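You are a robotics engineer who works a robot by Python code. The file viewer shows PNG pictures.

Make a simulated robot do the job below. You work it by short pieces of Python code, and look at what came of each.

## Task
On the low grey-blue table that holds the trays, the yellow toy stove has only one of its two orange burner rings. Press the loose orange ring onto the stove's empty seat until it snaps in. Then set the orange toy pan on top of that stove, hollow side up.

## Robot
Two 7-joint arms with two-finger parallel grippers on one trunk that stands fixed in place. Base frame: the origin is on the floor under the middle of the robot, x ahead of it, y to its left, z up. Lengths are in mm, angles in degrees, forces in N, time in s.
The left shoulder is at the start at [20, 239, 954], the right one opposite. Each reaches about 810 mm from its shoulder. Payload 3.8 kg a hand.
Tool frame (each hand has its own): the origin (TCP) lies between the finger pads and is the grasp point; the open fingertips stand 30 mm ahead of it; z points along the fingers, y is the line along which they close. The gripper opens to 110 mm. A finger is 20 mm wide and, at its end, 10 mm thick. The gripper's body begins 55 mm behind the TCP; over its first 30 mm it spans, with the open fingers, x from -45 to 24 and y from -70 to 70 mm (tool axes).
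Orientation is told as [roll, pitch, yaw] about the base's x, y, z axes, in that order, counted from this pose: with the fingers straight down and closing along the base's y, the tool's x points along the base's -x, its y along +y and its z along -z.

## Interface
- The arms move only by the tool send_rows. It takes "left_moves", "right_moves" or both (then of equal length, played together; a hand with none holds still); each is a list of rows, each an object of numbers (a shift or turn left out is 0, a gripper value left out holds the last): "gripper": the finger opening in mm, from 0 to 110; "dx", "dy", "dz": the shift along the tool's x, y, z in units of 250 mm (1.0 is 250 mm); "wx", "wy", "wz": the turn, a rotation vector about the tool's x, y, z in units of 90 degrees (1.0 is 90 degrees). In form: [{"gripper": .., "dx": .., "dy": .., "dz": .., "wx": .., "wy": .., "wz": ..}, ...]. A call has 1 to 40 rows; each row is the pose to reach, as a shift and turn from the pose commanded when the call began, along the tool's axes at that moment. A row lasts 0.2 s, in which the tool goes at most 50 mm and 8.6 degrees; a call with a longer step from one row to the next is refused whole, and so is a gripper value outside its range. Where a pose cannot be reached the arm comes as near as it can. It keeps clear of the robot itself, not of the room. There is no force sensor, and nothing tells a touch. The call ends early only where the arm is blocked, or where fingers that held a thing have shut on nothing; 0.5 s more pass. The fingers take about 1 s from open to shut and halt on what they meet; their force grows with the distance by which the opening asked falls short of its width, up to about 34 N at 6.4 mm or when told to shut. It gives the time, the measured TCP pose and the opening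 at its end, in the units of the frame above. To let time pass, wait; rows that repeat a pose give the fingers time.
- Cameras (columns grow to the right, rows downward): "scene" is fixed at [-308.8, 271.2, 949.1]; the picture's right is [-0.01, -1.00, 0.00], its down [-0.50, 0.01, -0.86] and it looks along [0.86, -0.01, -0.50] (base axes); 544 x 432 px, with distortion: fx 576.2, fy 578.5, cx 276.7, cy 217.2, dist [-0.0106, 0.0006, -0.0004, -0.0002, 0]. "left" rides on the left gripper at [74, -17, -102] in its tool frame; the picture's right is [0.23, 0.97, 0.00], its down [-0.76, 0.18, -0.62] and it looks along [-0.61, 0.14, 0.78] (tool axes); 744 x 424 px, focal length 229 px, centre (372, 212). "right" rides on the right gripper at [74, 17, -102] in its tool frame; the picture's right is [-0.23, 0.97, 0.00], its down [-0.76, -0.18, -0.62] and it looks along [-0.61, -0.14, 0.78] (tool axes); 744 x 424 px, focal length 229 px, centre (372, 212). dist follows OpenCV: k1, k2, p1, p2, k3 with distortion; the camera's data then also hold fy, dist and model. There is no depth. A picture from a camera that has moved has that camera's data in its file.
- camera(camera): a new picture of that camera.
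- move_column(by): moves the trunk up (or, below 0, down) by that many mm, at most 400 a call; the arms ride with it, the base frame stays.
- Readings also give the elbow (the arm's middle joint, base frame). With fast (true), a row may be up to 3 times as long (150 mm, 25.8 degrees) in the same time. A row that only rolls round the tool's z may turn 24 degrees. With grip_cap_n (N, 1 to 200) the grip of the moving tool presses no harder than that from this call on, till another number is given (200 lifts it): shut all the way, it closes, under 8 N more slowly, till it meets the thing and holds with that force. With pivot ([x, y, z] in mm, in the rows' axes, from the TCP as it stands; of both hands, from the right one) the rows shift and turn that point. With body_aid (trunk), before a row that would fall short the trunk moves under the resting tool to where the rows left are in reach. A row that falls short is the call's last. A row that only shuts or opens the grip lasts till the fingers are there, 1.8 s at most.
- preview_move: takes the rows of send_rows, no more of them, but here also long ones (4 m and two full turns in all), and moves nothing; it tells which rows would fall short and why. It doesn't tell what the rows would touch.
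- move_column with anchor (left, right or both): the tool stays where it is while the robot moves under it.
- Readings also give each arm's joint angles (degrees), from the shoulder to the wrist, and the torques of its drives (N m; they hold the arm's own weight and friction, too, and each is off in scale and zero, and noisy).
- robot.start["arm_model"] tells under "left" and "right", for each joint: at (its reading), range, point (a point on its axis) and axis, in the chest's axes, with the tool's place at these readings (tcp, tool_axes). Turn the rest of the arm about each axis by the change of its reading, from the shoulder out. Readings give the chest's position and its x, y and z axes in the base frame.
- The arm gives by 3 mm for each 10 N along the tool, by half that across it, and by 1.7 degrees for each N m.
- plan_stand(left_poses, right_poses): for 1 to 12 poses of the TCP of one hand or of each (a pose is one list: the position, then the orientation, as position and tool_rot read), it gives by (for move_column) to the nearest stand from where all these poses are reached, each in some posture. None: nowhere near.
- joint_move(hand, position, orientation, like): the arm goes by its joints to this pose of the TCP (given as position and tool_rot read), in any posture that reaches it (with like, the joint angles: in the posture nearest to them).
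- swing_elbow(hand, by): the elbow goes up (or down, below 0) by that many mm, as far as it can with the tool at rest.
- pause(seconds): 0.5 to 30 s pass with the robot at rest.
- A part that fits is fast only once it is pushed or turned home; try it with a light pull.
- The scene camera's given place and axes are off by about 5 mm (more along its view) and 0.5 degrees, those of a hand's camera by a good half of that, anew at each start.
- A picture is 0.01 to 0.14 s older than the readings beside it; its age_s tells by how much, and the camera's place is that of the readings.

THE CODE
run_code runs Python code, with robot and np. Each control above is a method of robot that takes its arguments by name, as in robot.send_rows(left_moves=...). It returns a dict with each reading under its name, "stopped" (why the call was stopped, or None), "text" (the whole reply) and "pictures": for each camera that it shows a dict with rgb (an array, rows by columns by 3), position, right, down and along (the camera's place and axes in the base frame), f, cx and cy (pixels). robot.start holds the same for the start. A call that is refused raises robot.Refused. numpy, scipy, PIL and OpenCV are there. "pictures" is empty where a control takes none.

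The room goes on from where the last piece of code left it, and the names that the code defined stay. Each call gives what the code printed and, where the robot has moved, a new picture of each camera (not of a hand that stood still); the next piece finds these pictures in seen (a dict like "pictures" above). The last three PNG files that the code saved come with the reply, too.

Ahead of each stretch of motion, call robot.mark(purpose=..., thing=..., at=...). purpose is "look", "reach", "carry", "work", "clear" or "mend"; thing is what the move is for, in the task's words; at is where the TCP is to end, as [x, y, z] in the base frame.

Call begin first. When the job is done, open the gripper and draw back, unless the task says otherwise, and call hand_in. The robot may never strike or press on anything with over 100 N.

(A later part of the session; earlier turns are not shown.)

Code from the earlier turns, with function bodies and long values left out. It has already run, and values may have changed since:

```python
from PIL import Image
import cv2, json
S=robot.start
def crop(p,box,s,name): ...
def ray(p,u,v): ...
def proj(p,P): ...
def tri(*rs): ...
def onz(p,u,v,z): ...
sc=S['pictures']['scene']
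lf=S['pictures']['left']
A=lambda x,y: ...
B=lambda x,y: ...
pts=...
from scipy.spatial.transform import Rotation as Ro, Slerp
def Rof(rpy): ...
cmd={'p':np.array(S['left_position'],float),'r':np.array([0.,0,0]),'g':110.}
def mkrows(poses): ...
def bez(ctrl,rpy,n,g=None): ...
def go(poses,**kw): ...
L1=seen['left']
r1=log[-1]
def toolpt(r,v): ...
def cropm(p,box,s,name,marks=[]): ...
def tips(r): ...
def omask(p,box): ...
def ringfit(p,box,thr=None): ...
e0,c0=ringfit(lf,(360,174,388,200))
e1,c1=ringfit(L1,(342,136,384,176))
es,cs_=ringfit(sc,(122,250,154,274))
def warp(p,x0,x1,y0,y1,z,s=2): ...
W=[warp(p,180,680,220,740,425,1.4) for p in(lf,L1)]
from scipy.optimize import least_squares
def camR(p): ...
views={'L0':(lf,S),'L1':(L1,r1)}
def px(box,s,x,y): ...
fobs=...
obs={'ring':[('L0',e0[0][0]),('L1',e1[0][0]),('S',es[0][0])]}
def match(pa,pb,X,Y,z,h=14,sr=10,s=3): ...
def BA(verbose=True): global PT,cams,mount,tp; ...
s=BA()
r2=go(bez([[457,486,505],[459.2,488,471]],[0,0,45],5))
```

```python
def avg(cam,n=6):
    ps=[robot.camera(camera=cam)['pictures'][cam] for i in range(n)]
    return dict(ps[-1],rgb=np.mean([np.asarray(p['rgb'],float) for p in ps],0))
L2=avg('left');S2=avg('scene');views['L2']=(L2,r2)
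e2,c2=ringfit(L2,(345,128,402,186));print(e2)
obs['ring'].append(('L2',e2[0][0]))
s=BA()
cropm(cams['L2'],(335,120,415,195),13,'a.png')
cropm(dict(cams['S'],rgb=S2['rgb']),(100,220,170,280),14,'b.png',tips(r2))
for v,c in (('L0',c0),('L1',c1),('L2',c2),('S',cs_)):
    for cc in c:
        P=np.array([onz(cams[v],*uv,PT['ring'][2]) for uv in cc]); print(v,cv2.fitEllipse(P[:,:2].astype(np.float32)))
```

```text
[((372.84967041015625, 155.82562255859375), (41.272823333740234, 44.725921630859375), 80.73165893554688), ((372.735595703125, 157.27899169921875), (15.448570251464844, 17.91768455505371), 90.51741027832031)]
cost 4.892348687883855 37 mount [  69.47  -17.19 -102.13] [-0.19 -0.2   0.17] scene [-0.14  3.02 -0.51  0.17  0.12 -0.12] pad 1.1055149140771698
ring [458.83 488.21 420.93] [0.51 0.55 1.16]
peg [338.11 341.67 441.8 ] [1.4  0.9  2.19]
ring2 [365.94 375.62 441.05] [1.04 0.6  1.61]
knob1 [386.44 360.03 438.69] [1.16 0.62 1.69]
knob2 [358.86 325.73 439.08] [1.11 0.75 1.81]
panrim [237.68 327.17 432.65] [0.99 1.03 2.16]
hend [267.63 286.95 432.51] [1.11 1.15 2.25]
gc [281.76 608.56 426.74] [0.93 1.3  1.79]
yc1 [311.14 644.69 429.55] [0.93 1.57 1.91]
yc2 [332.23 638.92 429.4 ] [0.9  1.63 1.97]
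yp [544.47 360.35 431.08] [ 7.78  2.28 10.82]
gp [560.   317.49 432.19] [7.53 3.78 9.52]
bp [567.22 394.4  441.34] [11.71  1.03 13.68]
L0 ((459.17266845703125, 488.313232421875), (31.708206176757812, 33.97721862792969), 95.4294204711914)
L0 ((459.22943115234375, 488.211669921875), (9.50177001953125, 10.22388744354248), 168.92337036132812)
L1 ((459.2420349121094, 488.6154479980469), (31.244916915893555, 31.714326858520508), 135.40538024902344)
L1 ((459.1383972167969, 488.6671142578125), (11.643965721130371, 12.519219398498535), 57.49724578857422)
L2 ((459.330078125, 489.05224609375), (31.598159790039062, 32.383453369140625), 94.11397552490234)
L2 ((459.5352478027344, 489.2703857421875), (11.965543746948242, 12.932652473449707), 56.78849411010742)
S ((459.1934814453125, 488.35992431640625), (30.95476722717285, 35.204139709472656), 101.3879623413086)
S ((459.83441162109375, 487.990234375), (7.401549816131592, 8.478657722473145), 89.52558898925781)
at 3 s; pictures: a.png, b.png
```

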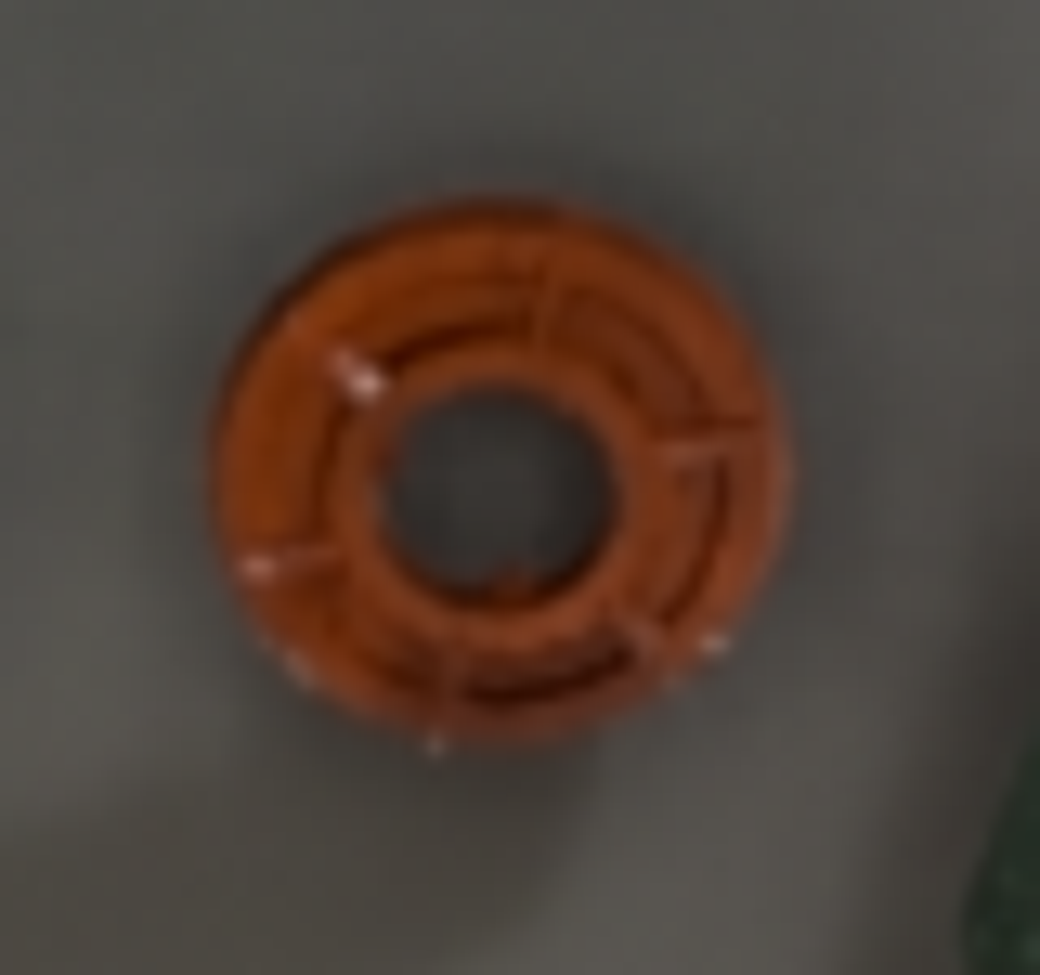

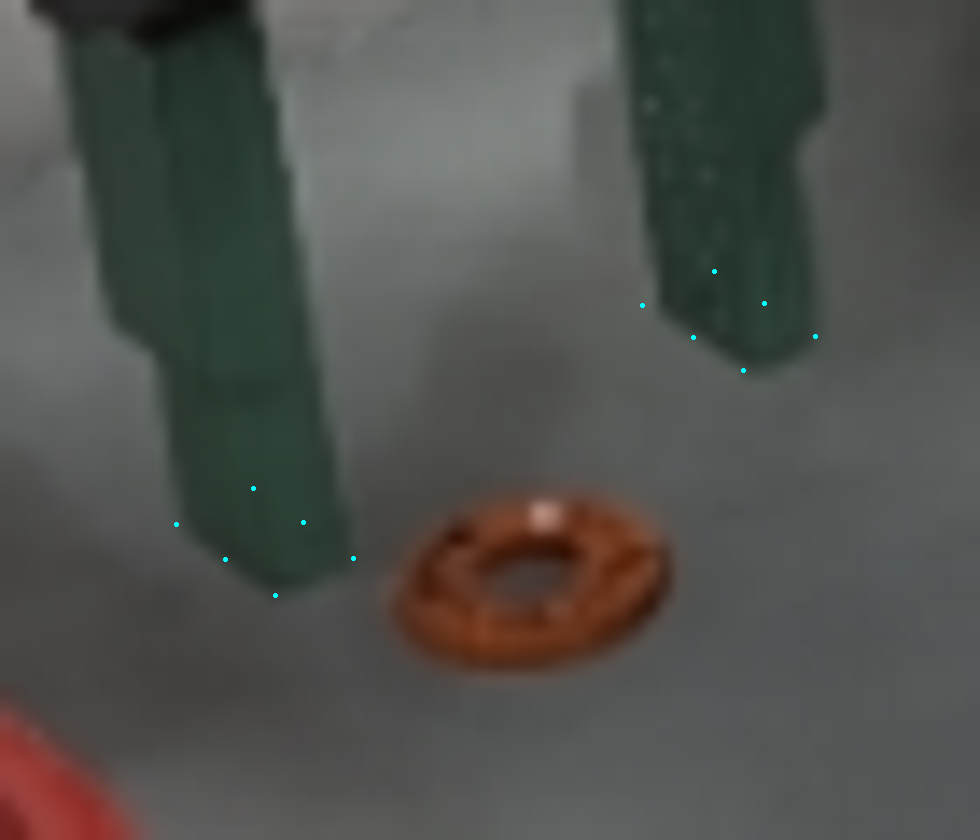

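```python
r3=go(bez([[459.2,488.5,449.6]],[0,0,45],3,g=42))
L3=avg('left');S3=avg('scene');views['L3']=(L3,r3)
e3,c3=ringfit(L3,(335,140,402,205));print(e3)
obs['ring'].append(('L3',e3[0][0]))
s=BA()
cropm(cams['L3'],(310,130,430,220),9,'a.png',tips(r3))
cropm(dict(cams['S'],rgb=S3['rgb']),(100,225,170,285),14,'b.png',tips(r3))
```

```text
stopped None cmd [459.2 488.5 449.6] pos [460.8, 488.4, 450.1] [-0.1, 0.1, 45.0] w 42.4 
 q [33.2, 36.4, -26.6, 45.0, 46.1, -73.3, 35.1] tau [9.98, 8.93, 3.39, 3.92, -0.04, -0.03, -0.01] elbow [190.0, 421.2, 745.7] chest [-0.0, -0.0, 954.6]
[((373.91156005859375, 168.69134521484375), (44.21567153930664, 49.069454193115234), 73.25491333007812), ((374.2896423339844, 171.20022583007812), (17.26622200012207, 20.643238067626953), 105.98113250732422)]
cost 7.319562666495596 39 mount [  69.6   -16.86 -102.29] [-0.09 -0.21  0.19] scene [-0.47  3.21 -0.1   0.09  0.12 -0.11] pad 1.1439481329171248
ring [459.27 487.96 420.5 ] [0.47 0.54 1.14]
peg [338.2  341.28 441.81] [1.39 0.89 2.19]
ring2 [366.07 375.25 440.99] [1.03 0.57 1.61]
knob1 [386.59 359.63 438.67] [1.15 0.6  1.69]
knob2 [358.96 325.32 439.13] [1.1  0.72 1.81]
panrim [237.68 326.77 432.67] [0.97 1.01 2.16]
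hend [267.63 286.51 432.62] [1.1  1.14 2.26]
gc [281.96 608.53 426.08] [0.91 1.3  1.77]
yc1 [311.39 644.68 428.88] [0.91 1.57 1.89]
yc2 [332.51 638.88 428.8 ] [0.88 1.63 1.96]
yp [545.31 359.71 430.51] [ 7.9   2.3  10.94]
gp [560.47 316.84 432.27] [7.58 3.8  9.55]
bp [568.5  393.9  440.42] [11.95  1.03 13.91]
at 4 s; pictures: scene, left, a.png, b.png
```

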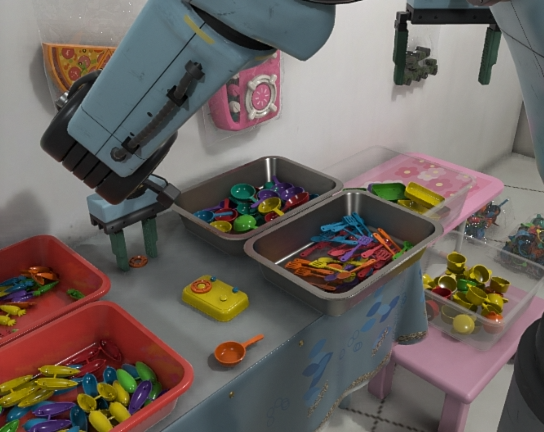

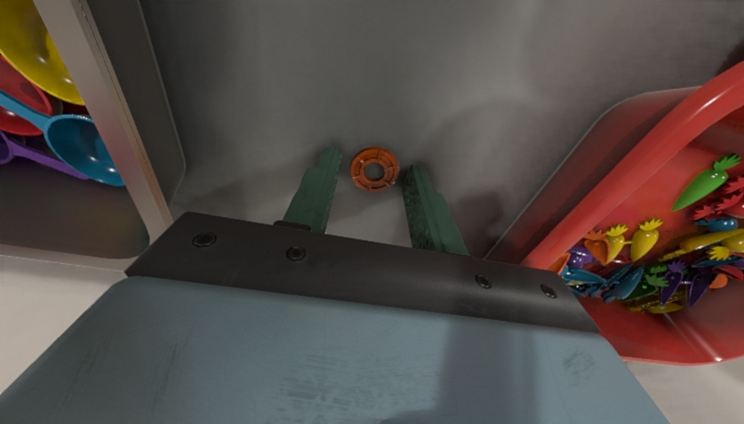

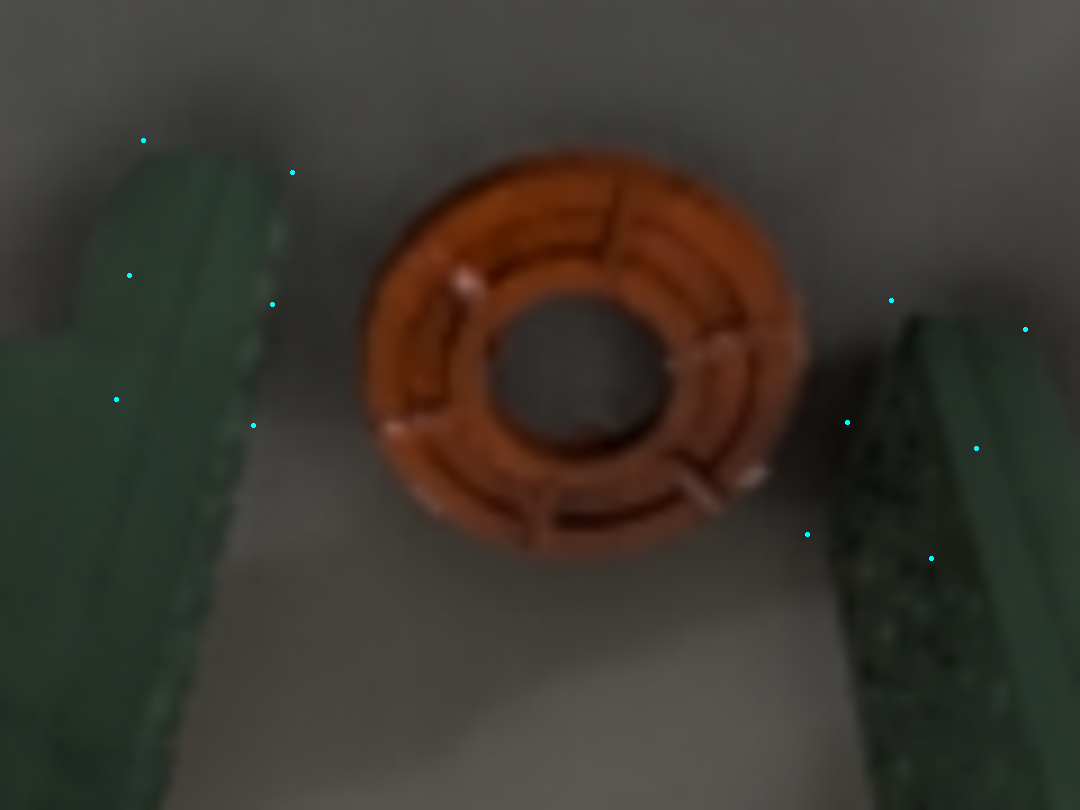

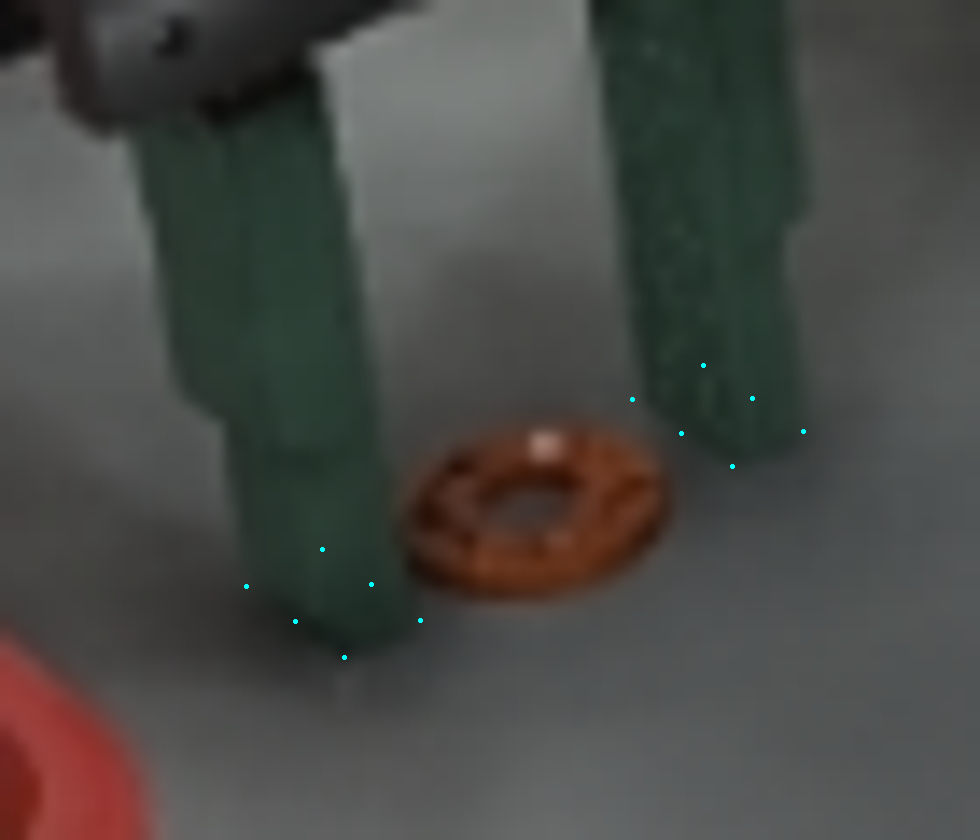

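```python
q=[458.4,488.2,448.7,0,0,45]
r4=go([q+[38],q+[22]])
L4=avg('left')
e4,c4=ringfit(L4,(335,140,402,205));print(e4)
cropm(L4,(310,130,430,220),9,'a.png')
```

```text
stopped None cmd [458.4 488.2 448.7] pos [460.5, 488.6, 450.0] [-0.1, -0.2, 45.0] w 30.5 
 q [33.0, 36.5, -26.5, 45.3, 46.1, -73.2, 35.1] tau [9.03, 8.0, 2.67, 2.97, 0.04, -0.43, -0.01] elbow [190.0, 421.2, 745.7] chest [-0.0, -0.1, 954.6]
[((372.5626525878906, 168.5749969482422), (43.15896987915039, 48.475181579589844), 49.37221908569336), ((373.37725830078125, 171.60093688964844), (17.615070343017578, 20.385595321655273), 99.74512481689453)]
at 5 s; pictures: scene, left, a.png
```

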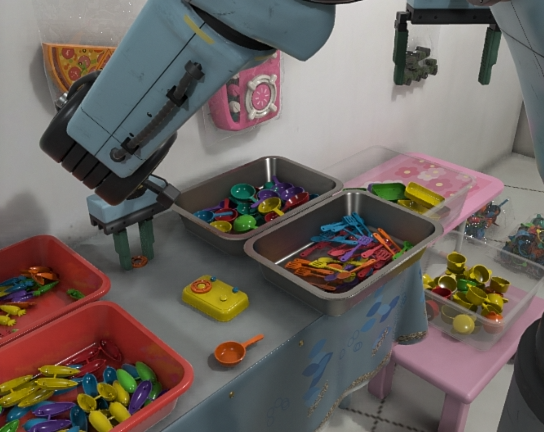

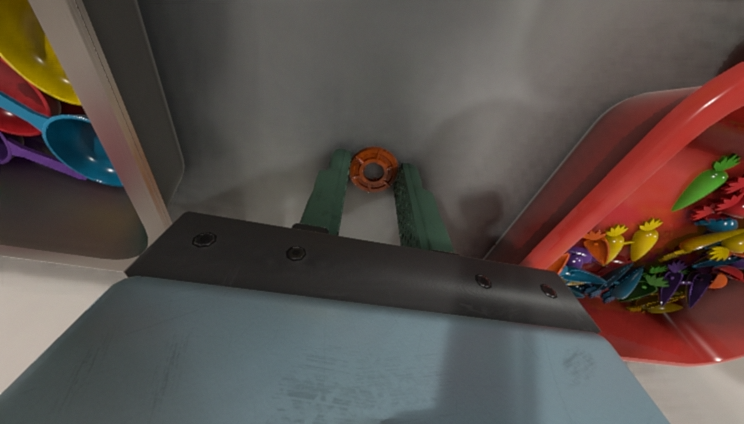

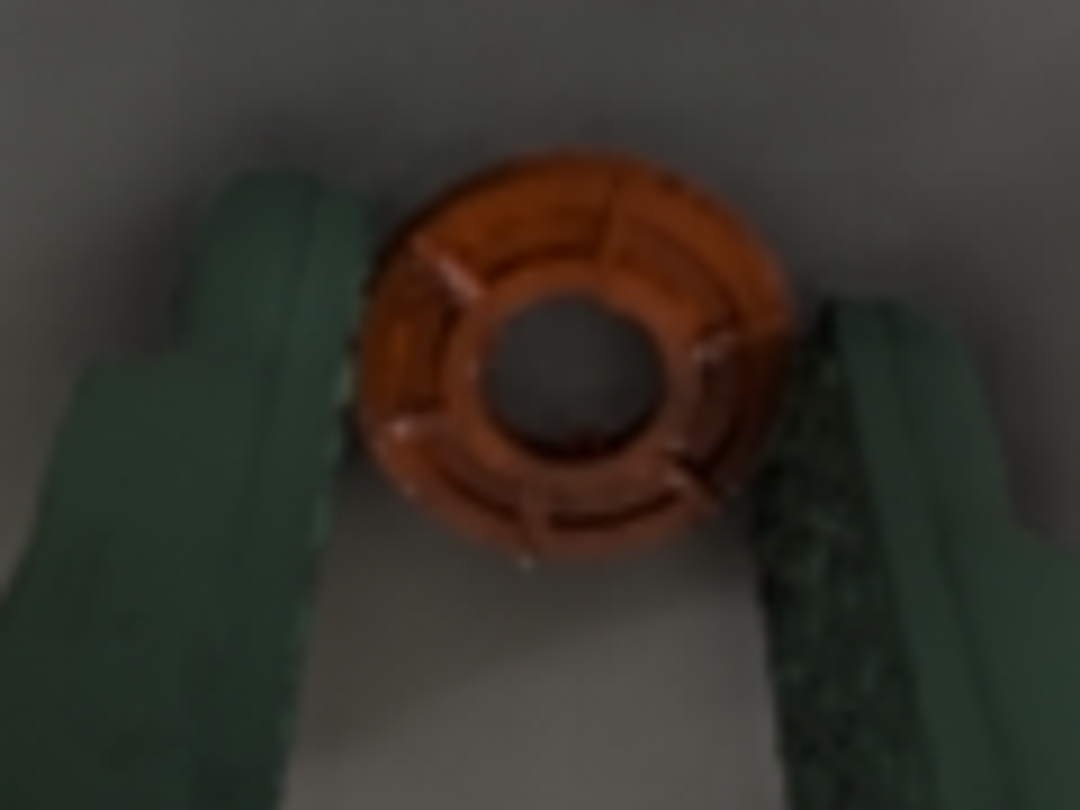

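```python
robot.mark(purpose='carry',thing='loose orange ring',at=[338,341,474])
r5=go(bez([[456,485,530],[385,375,520],[356,344,491]],[0,0,6],10))
L5=avg('left');S5=avg('scene');views['L5']=(L5,r5)
cropm(L5,(300,70,480,220),7,'a.png')
cropm(S5,(165,240,265,330),11,'b.png')
```

```text
stopped stopped in row 10 (left hand): the held thing left the tool; the commanded pose is now the measured one cmd [356. 344. 491.] pos [357.6, 343.1, 490.1] [0.0, -0.1, 6.2] w 22.4 
 q [11.6, 47.6, -33.0, 99.2, 46.1, -83.2, 35.2] tau [6.63, 7.79, 4.86, 3.74, 0.11, -0.15, -0.06] elbow [88.3, 466.9, 735.7] chest [0.7, 0.7, 954.3]
at 8 s; pictures: scene, left, a.png, b.png
```

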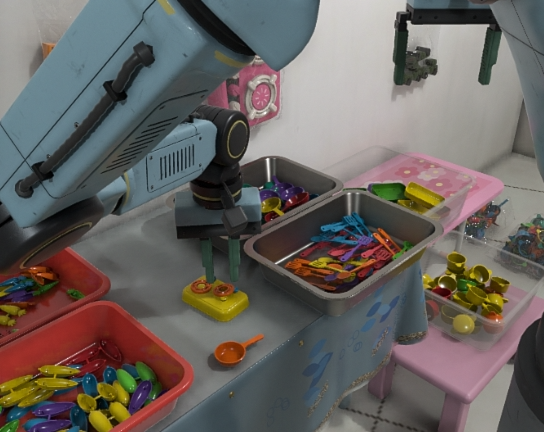

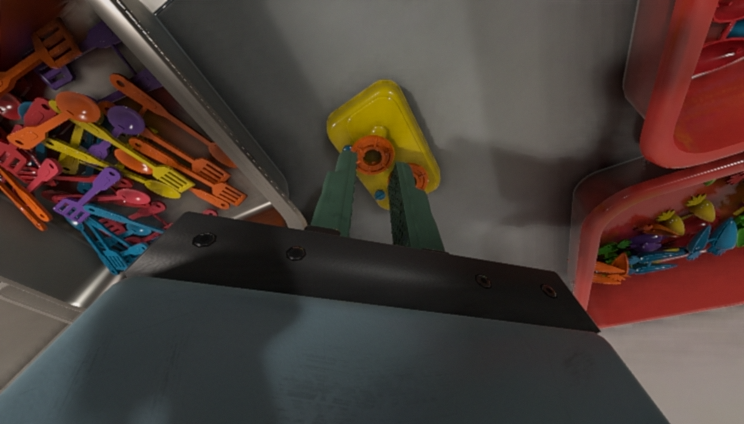

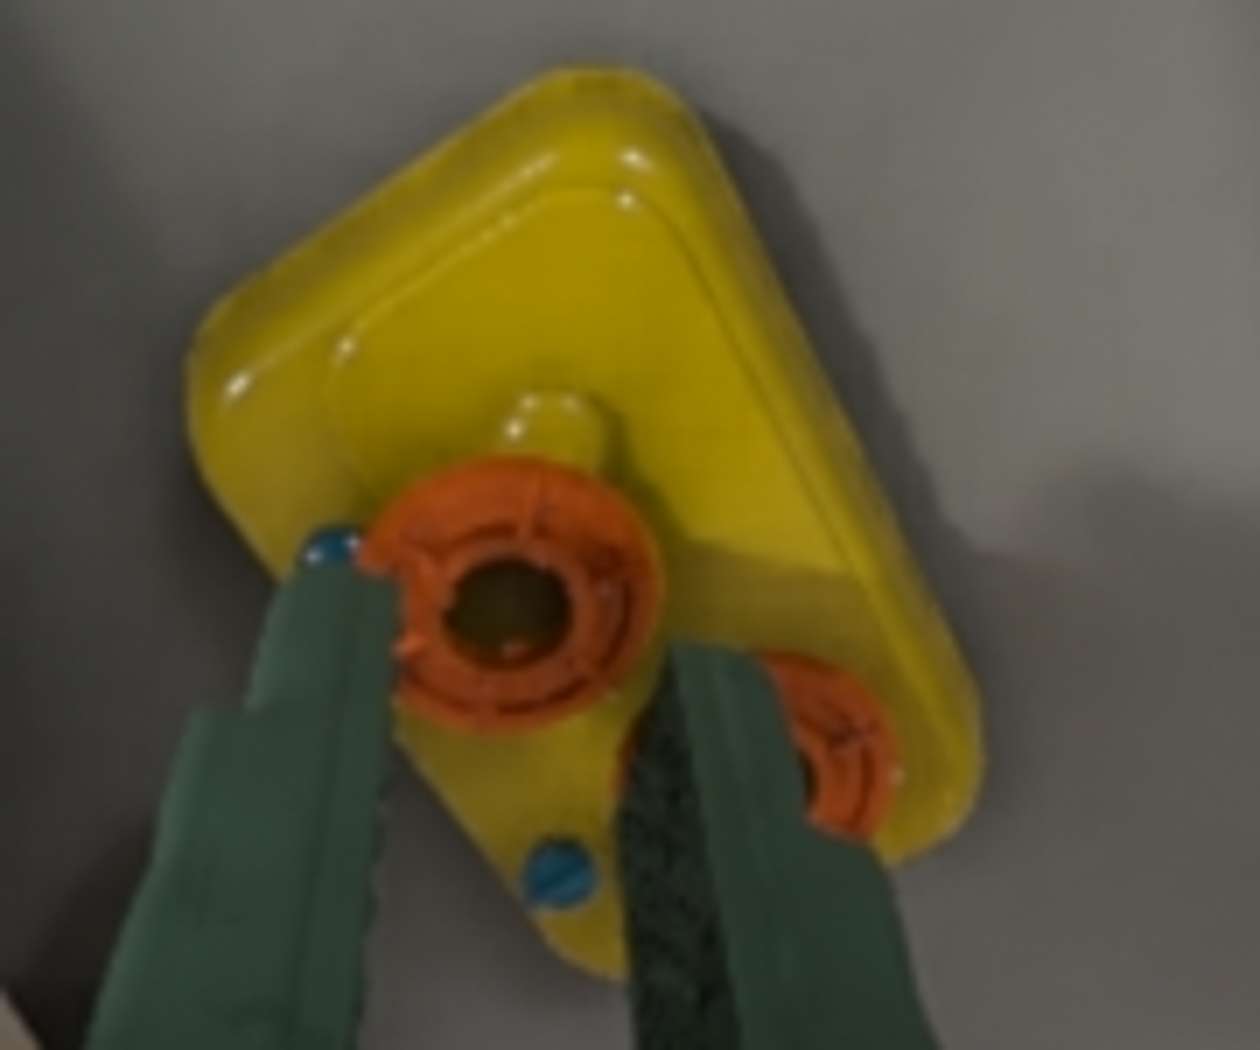

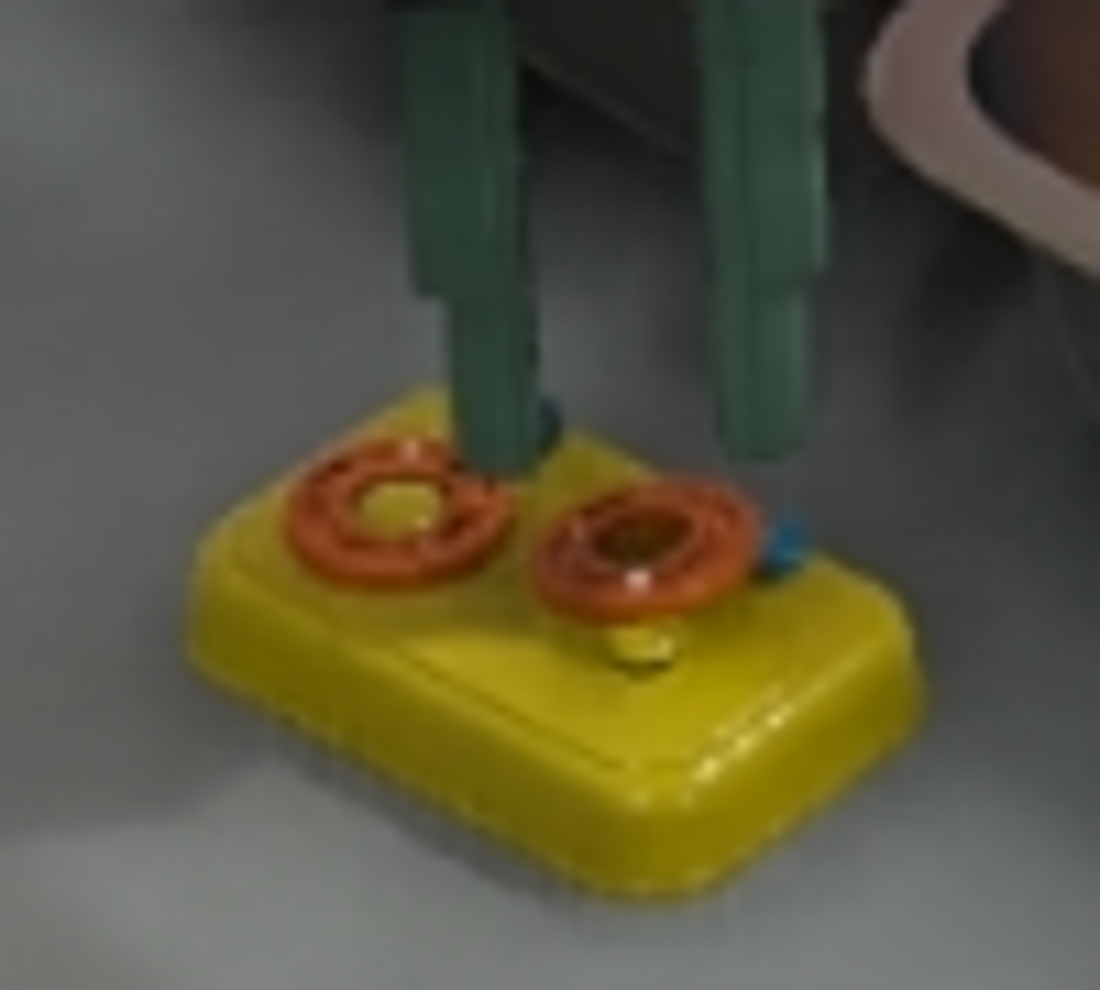

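```python
cmd['p']=np.array(r5['left_position']);cmd['r']=np.array(r5['left_tool_rot'])
print(r5['text'])
L5=avg('left',12);S5=avg('scene',16);views['L5']=(L5,r5)
def bright(p,g=1.5): return dict(p,rgb=np.clip(np.asarray(p['rgb'],float)*g,0,255))
cropm(bright(L5),(335,115,435,210),12,'a.png')
cropm(bright(S5),(183,268,248,310),20,'b.png')
cropm(bright(S3),(183,268,248,310),20,'c.png')
```

```text
time_s: 7.7
left_position: [357.6, 343.1, 490.1]
left_tool_rot: [0.0, -0.1, 6.2]
left_width: 22.4
left_joint angles: [11.6, 47.6, -33.0, 99.2, 46.1, -83.2, 35.2]
left_joint torques: [6.63, 7.79, 4.86, 3.74, 0.11, -0.15, -0.06]
left_elbow: [88.3, 466.9, 735.7]
right_position: [484.6, 31.6, 733.2]
right_tool_rot: [-0.1, 0.0, -0.1]
right_width: 110.0
right_joint angles: [84.5, 3.9, -87.7, 71.1, -95.8, 90.1, -113.0]
right_joint torques: [19.52, 0.0, 6.47, 0.83, 0.27, 0.07, -0.09]
right_elbow: [338.9, -231.1, 923.4]
left joints allow a turn about the tool's z of: [220.0, -210.0]
trunk travel left (down, up): [-52.0, 518.0]
chest position: [0.7, 0.7, 954.3]
chest axes: [[1.0, 0.0, 0.0], [0.0, 1.0, 0.0], [0.0, 0.0, 1.0]]
stopped in row 10 (left hand): the held thing left the tool; the commanded pose is now the measured one
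at 8 s; pictures: a.png, b.png, c.png
```

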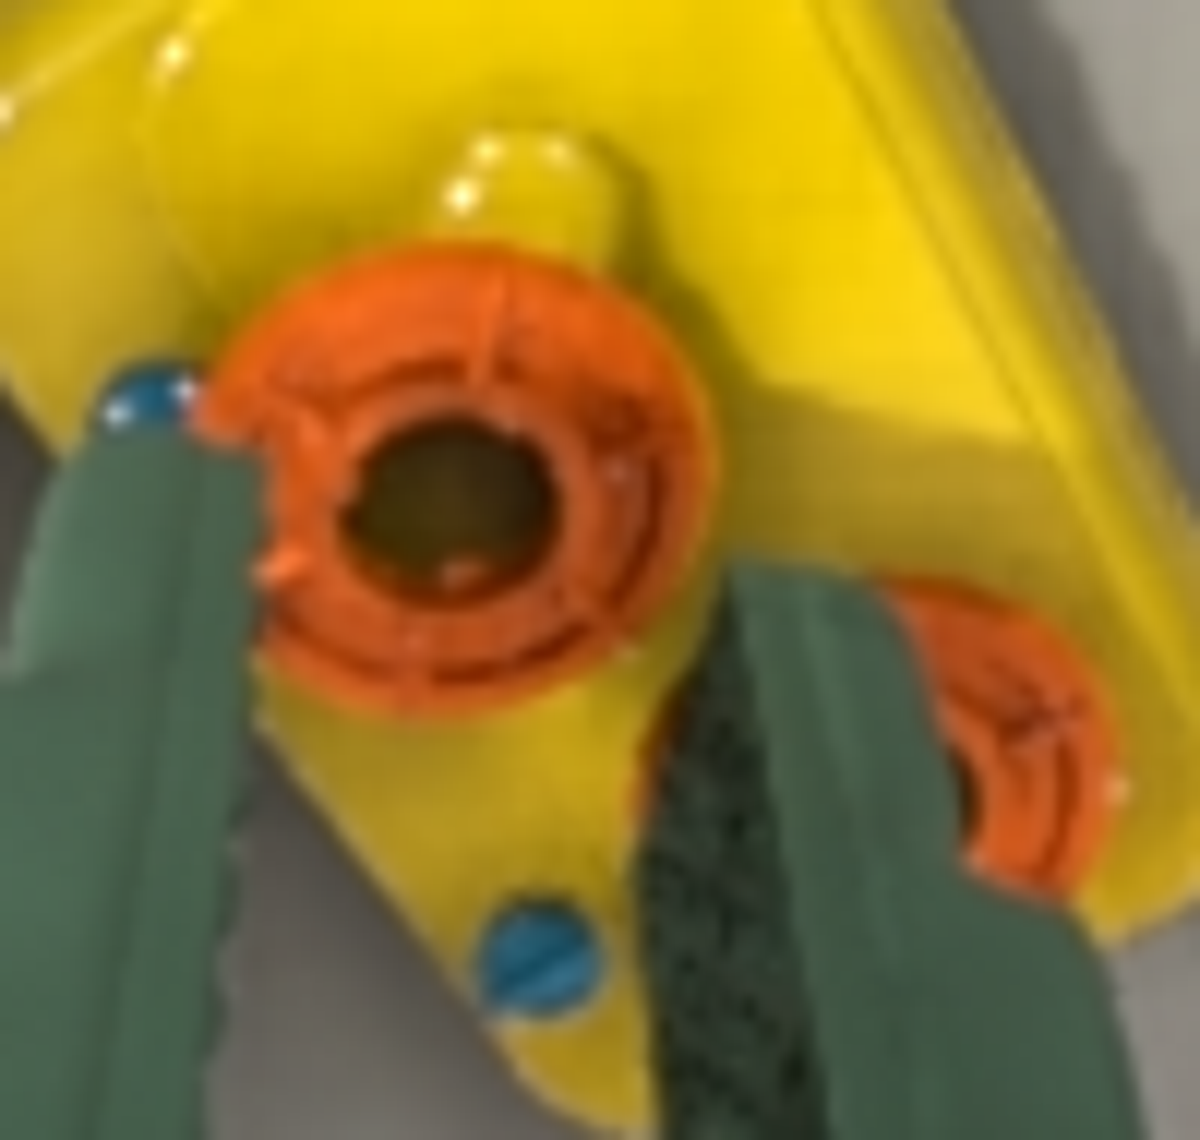

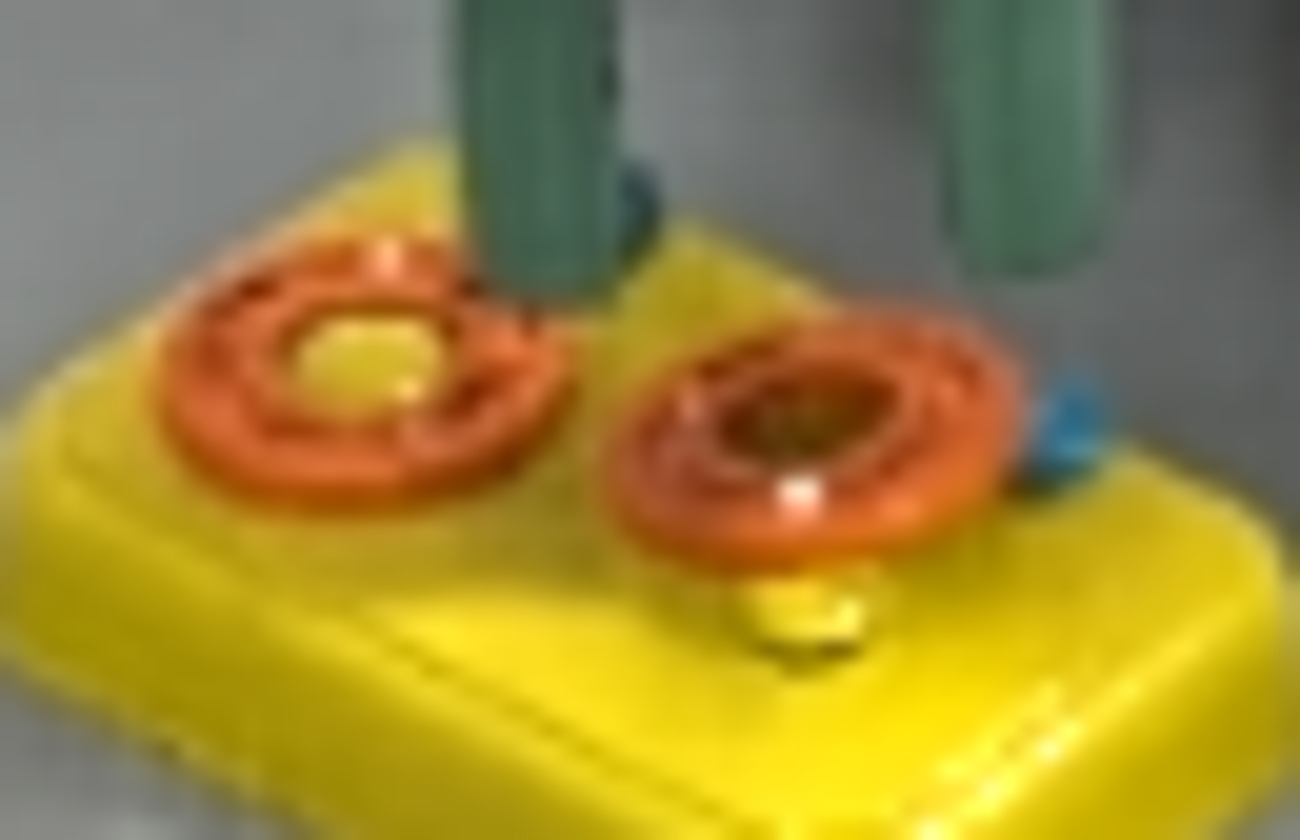

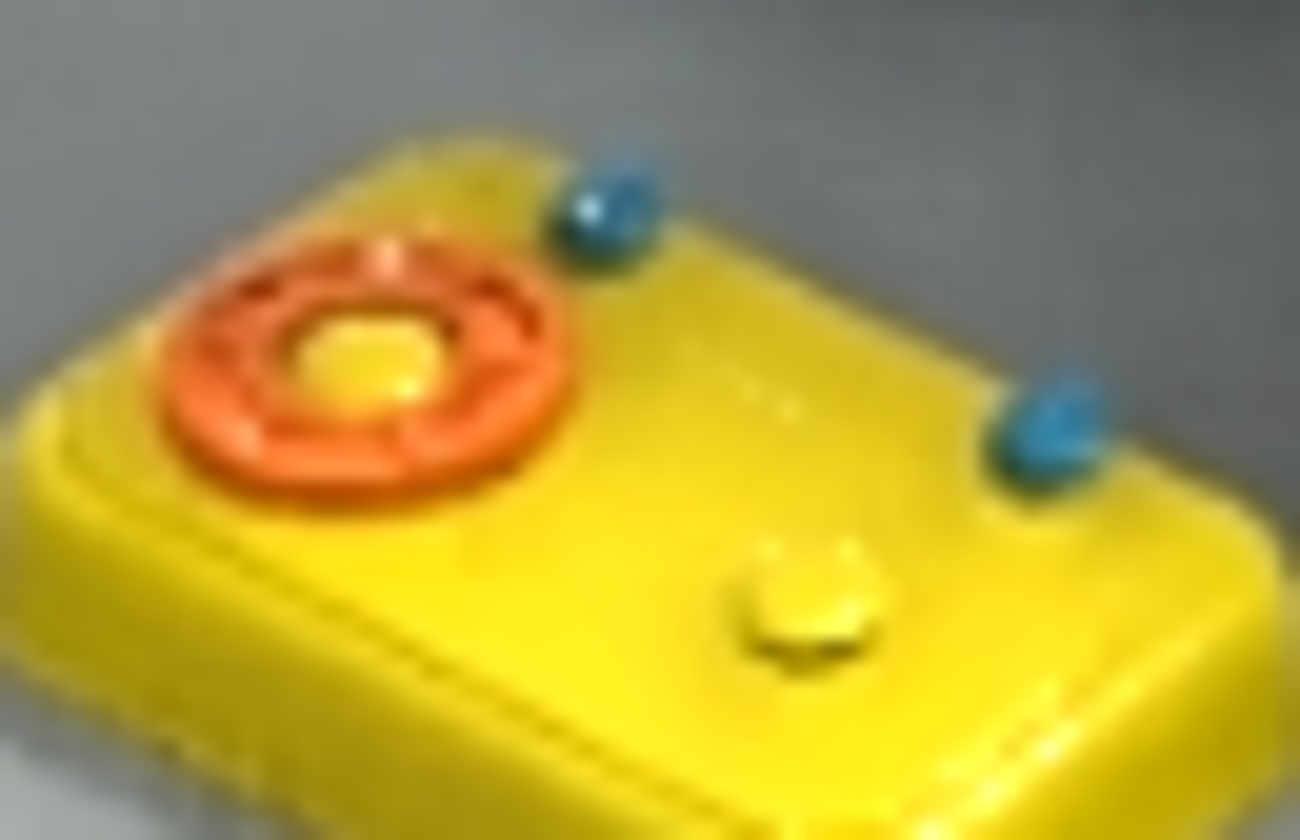

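```python
a5=lambda x,y:px((335,115),12,x,y); b5=lambda x,y:px((183,268),20,x,y)
obs['knob1']=[('S',b5(606,215)),('L0',B(381,704)),('L5',a5(540,960))]
obs['knob2']=[('S',b5(1046,437)),('L0',B(271,593))]
obs['ring2']=[('S',b5(366,376)),('L0',B(434,655))]
obs['peg']=[('S',b5(808,588)),('L0',B(323,537)),('L5',a5(527,220))]
obs['loose']=[('S',b5(811,440)),('L5',a5(452,490))]
fobs+= [('h','L5',10,1,a5(728,560)),('h','L5',10,-1,a5(268,450)),('s','L5',10,1,b5(612,308)),('s','L5',10,-1,b5(965,287))]
s=BA()
def outline(p,box):
    a=np.asarray(p['rgb']).astype(np.float32)[box[1]:box[3],box[0]:box[2]]
    m=(a[...,0]-a[...,1])/(a[...,0]+a[...,1]+10); s=8
    m=cv2.resize(m,None,fx=s,fy=s,interpolation=cv2.INTER_CUBIC)
    return m
oL=[a5(*q) for q in [(460,238),(350,258),(260,320),(195,405),(600,272),(680,350),(720,460),(690,570),(620,655),(520,708),(420,722),(330,703),(265,660)]]
oS=[b5(*q) for q in [(598,470),(625,535),(720,578),(820,572),(920,540),(1000,470),(1025,395),(980,325),(890,302),(780,320),(690,360),(625,415)]]
th=np.linspace(0,2*np.pi,360)
def circ(x,R):
    Rr=Ro.from_rotvec([x[3],x[4],0],degrees=True).as_matrix()
    return x[:3]+np.stack([R*np.cos(th),R*np.sin(th),0*th],1)@Rr.T
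def fitring(sets,x0,fixflat=False):
    def res(x):
        C=circ(x,x[5]-2);o=[]
        for cam,ps in sets:
            for uv in ps:
                O,d=ray(cam,*uv); o.append(np.min(np.linalg.norm(np.cross(C-O,d),axis=1))*(1 if cv2.pointPolygonTest(proj(cam,C).astype(np.float32),(float(uv[0]),float(uv[1])),False)<0 else -1)-2)
        if fixflat:o+=[x[3],x[4]]
        return o
    s=least_squares(res,x0,diff_step=1e-4);print(s.x,np.std(s.fun));return s.x
xl=fitring([(cams['L5'],oL),(cams['S'],oS)],np.r_[PT['loose'],-5,5,15.8])
o2L=[a5(*q) for q in [(900,575),(1000,592),(1080,655),(1125,770),(1105,865),(632,810),(650,720)]]
o2S=[b5(*q) for q in [(155,380),(200,470),(340,518),(480,485),(575,370),(400,235),(240,272)]]
x2=fitring([(cams['L5'],o2L),(cams['S'],o2S)],np.r_[PT['ring2'],.1,.1,15.8],True)
print(tp['L5'][1])
```

```text
cost 9.916226002116016 52 mount [  69.69  -16.71 -102.11] [-0.03 -0.25  0.12] scene [-0.96  2.37 -0.38 -0.    0.04 -0.01] pad 1.111176388751376
ring [459.17 487.82 420.82] [0.45 0.5  1.03]
peg [339.65 340.8  440.73] [0.77 0.48 1.54]
ring2 [367.25 375.04 438.84] [0.84 0.44 1.12]
knob1 [387.5  359.33 438.28] [0.76 0.38 1.08]
knob2 [359.63 325.18 438.59] [0.85 0.48 1.2 ]
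panrim [238.27 326.32 432.43] [0.81 0.79 1.58]
hend [268.32 286.08 432.46] [0.92 0.85 1.65]
gc [281.98 608.14 425.99] [0.86 1.24 1.74]
yc1 [311.33 644.31 428.79] [0.86 1.52 1.86]
yc2 [332.43 638.55 428.73] [0.84 1.59 1.93]
yp [543.7  360.33 433.14] [ 7.77  2.2  10.68]
gp [558.99 317.85 434.59] [7.53 3.72 9.41]
bp [567.37 394.14 442.04] [11.84  0.96 13.73]
loose [356.02 342.   441.25] [1.12 0.57 1.91]
[356.47 341.92 440.9   -9.87   4.53  15.86] 0.24258735075775423
[368.22 375.37 438.42   0.05   0.08  15.58] 0.26362820493377664
[357.4  343.08 490.03]
at 8 s; pictures: none, as the robot has not moved
```

```python
robot.mark(purpose='mend',thing='loose orange ring',at=[340,341,469])
def lin(p,rpy,n,g=None):
    return [list(cmd['p']+(np.array(p,float)-cmd['p'])*i/n)+list(cmd['r']+(np.array(rpy,float)-cmd['r'])*i/n)+[g] for i in range(1,n+1)]
r6=go(lin([340,341,483],[0,0,-86],11,g=72))
L6=avg('left',10);S6=avg('scene',10);views['L6']=(L6,r6)
cropm(bright(L6),(300,105,440,215),9,'a.png')
cropm(bright(S6),(183,258,258,320),16,'b.png')
```

```text
stopped None cmd [340. 341. 483.] pos [340.6, 340.2, 483.7] [0.0, 0.1, -86.2] w 72.3 
 q [19.8, 56.2, -51.0, 101.5, 51.9, -73.7, -48.3] tau [6.17, 9.03, 5.01, 3.4, 0.04, -0.07, 0.01] elbow [103.9, 494.4, 773.6] chest [0.7, 0.7, 954.3]
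at 10 s; pictures: scene, left, a.png, b.png
```

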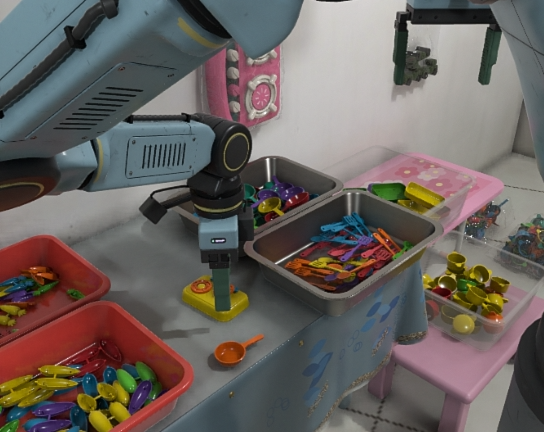

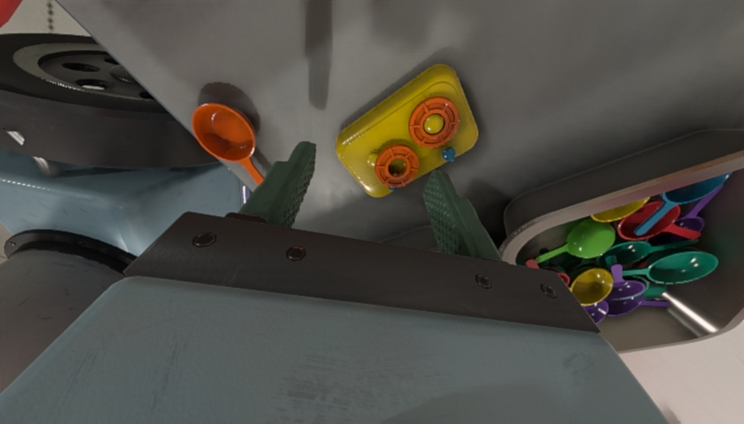

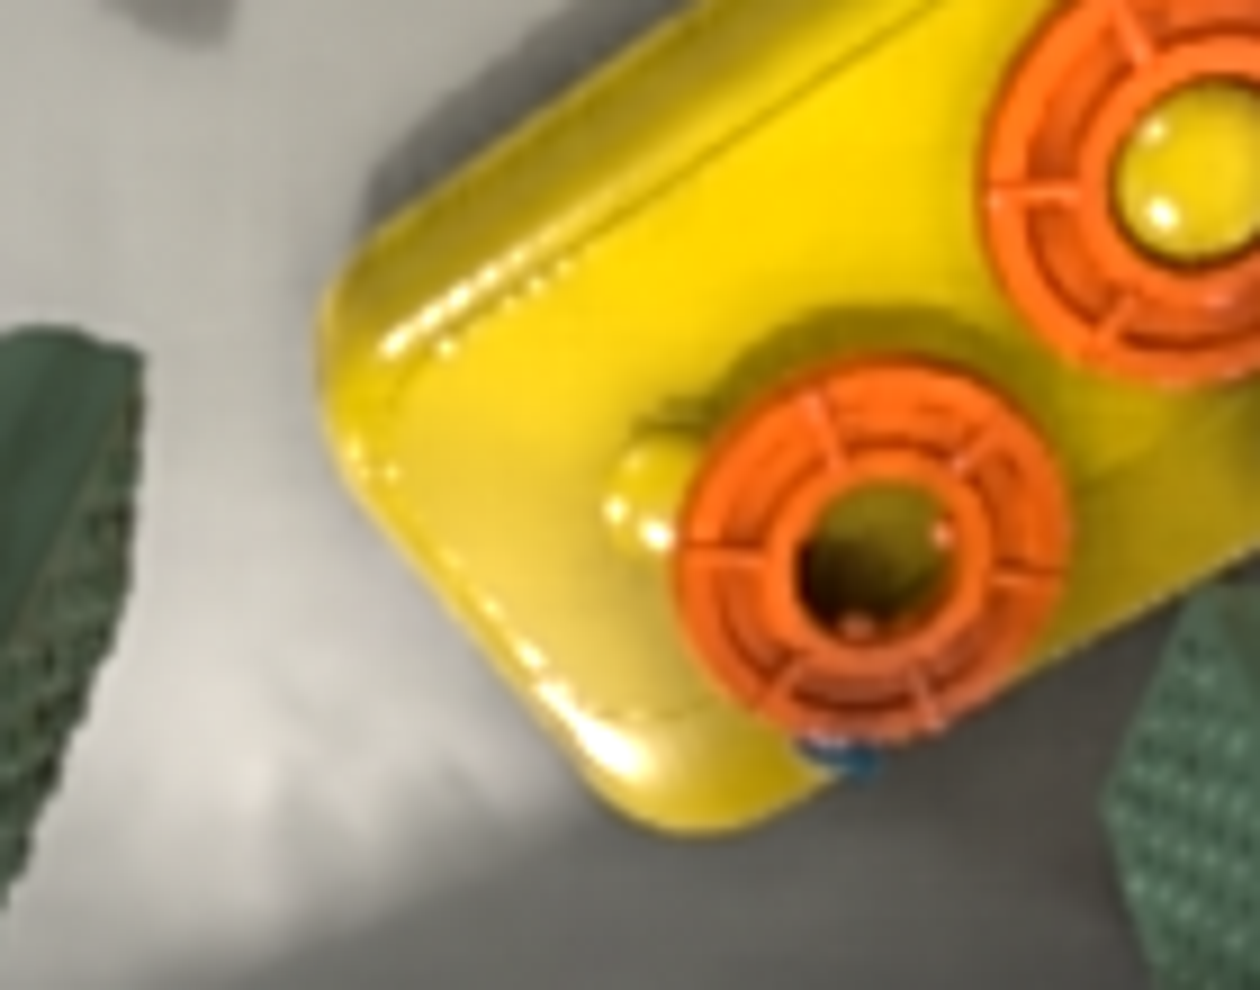

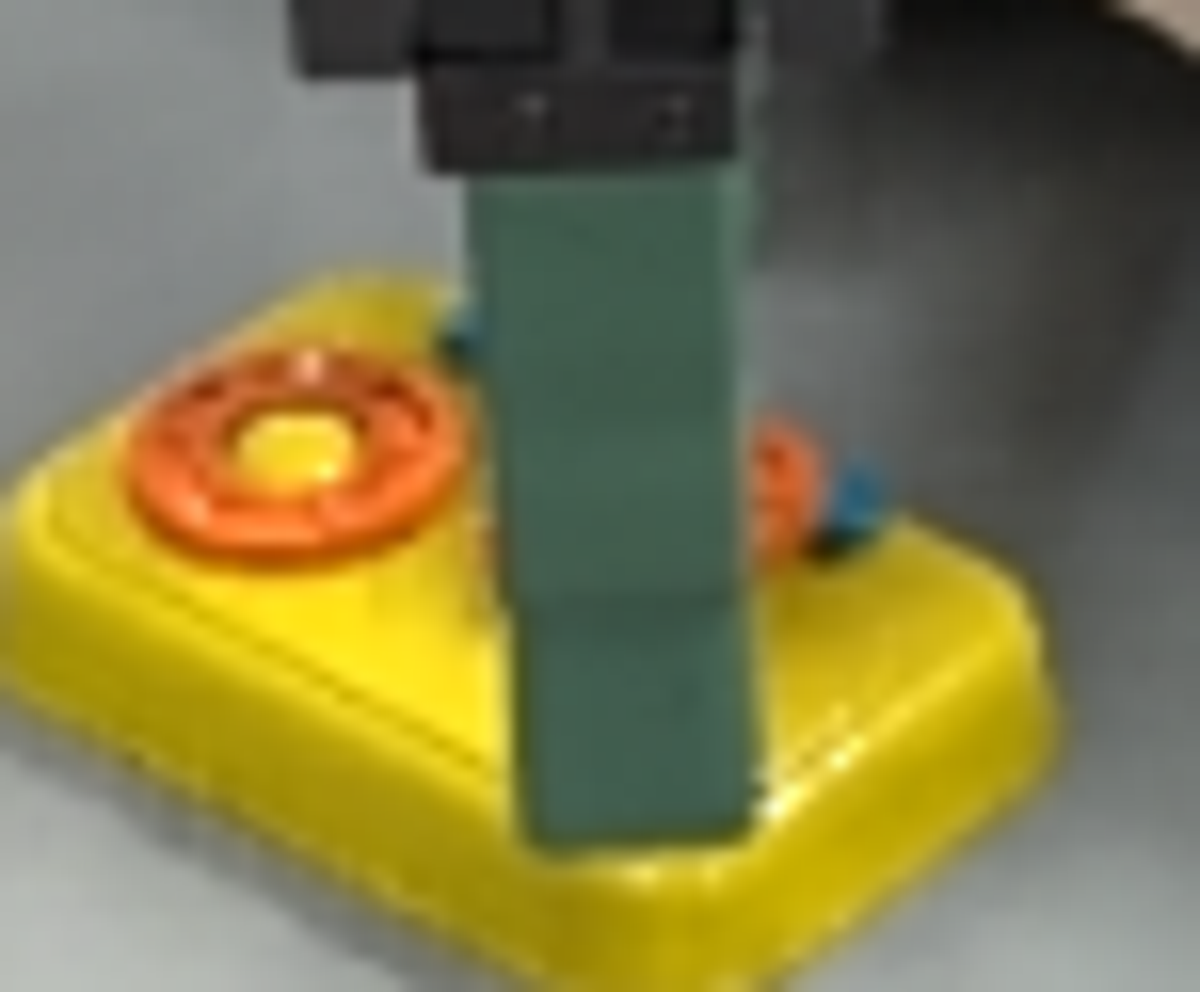

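```python
a6=lambda x,y:px((300,105),9,x,y)
def ringfit2(p,box,thr=.25):
    m=outline(p,box);s=8
    cs,_=cv2.findContours((m>thr).astype(np.uint8),cv2.RETR_LIST,cv2.CHAIN_APPROX_NONE)
    cs=sorted(cs,key=cv2.contourArea,reverse=True)[:4]
    cs=[((c[:,0]+.5)/s-.5+box[:2]).astype(np.float32) for c in cs]
    return [cv2.fitEllipse(c) for c in cs if len(c)>5],cs
e6,c6=ringfit2(L6,(365,88,470,195),.2);print(*e6,sep='\n')
def blue(p,box):
    a=np.asarray(p['rgb'],float)[box[1]:box[3],box[0]:box[2]]; w=np.clip((a[...,2]-a[...,0])/(a[...,2]+a[...,0]+5)-.1,0,.3)
    Y,X=np.mgrid[box[1]:box[3],box[0]:box[2]]; return np.array([(w*X).sum(),(w*Y).sum()])/w.sum()
print(blue(L6,(436,142,460,165)),blue(L5,(370,185,390,205)),a5(540,960))
obs['knob1'].append(('L6',blue(L6,(436,142,460,165))))
obs['ring2'].append(('L6',np.array(e6[0][0])+[-.3,1.3]))
obs['loose'].append(('L6',np.array(e6[1][0])+[-.1,.5]))
obs['peg'].append(('L6',a6(679,495)))
fobs+=[('h','L6',10,-1,a6(147,350)),('h','L6',-10,1,a6(1098,805))]
s=BA()
xl=fitring([(cams['L5'],oL),(cams['S'],oS),(cams['L6'],c6[1][::60])],np.r_[PT['loose'],-5,5,15.8])
x2=fitring([(cams['L5'],o2L),(cams['S'],o2S),(cams['L6'],c6[0][::70])],np.r_[PT['ring2'],.1,.1,15.8],True)
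x1=fitring([(cams['L2'],c2[0][::70]),(cams['L3'],c3[0][::70]),(cams['S'],cs_[0][::40])],np.r_[PT['ring'],.1,.1,15.8],True)
print(tp['L6'][1],tp['L3'][1])
Image.fromarray(np.hstack([warp(bright(cams[v],1.3),305,405,305,405,440,7) for v in('L5','L6')])).save('a.png')
cropm(bright(L6,1.3),(355,85,485,205),9,'b.png')
```

```text
((433.3761901855469, 121.66470336914062), (47.96967697143555, 55.97237777709961), 38.93511199951172)
((396.45489501953125, 165.05384826660156), (42.733367919921875, 46.42081832885742), 53.21021270751953)
((433.38201904296875, 123.72543334960938), (17.74378204345703, 20.671852111816406), 49.19663619995117)
((397.52960205078125, 164.76451110839844), (12.35586166381836, 13.055559158325195), 107.82975006103516)
[448.76 154.07] [379.46 194.72] [379.5 194.5]
cost 15.493025048453681 64 mount [  69.65  -16.67 -101.4 ] [ 0.01 -0.37  0.04] scene [-1.16  1.85 -0.79 -0.    0.    0.03] pad 0.9650478402640118
ring [459.32 487.84 420.93] [0.43 0.46 1.01]
peg [340.92 340.98 439.04] [0.5  0.4  1.03]
ring2 [368.65 375.06 437.94] [0.52 0.3  0.91]
knob1 [388.29 359.33 437.92] [0.53 0.28 0.79]
knob2 [360.67 325.15 437.96] [0.74 0.44 1.05]
panrim [239.23 326.16 431.66] [0.73 0.74 1.48]
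hend [269.37 285.91 431.68] [0.83 0.82 1.53]
gc [282.41 607.79 425.68] [0.82 1.21 1.73]
yc1 [311.64 643.95 428.53] [0.83 1.5  1.86]
yc2 [332.71 638.22 428.52] [0.81 1.57 1.93]
yp [541.55 361.42 436.54] [ 7.67  2.11 10.5 ]
gp [557.64 319.18 436.69] [7.59 3.68 9.47]
bp [565.01 394.67 445.07] [11.81  0.9  13.65]
loose [356.47 341.99 440.98] [0.57 0.41 1.03]
[356.7  341.78 441.01  -9.95   4.15  15.81] 0.24965885858035053
[368.58 375.08 438.56  -0.17   0.09  15.77] 0.26834255731454776
[459.8  488.5  420.86  -0.18  -0.31  15.68] 0.3299625817387218
[339.97 340.2  483.53] [460.65 488.88 450.24]
at 10 s; pictures: a.png, b.png
```

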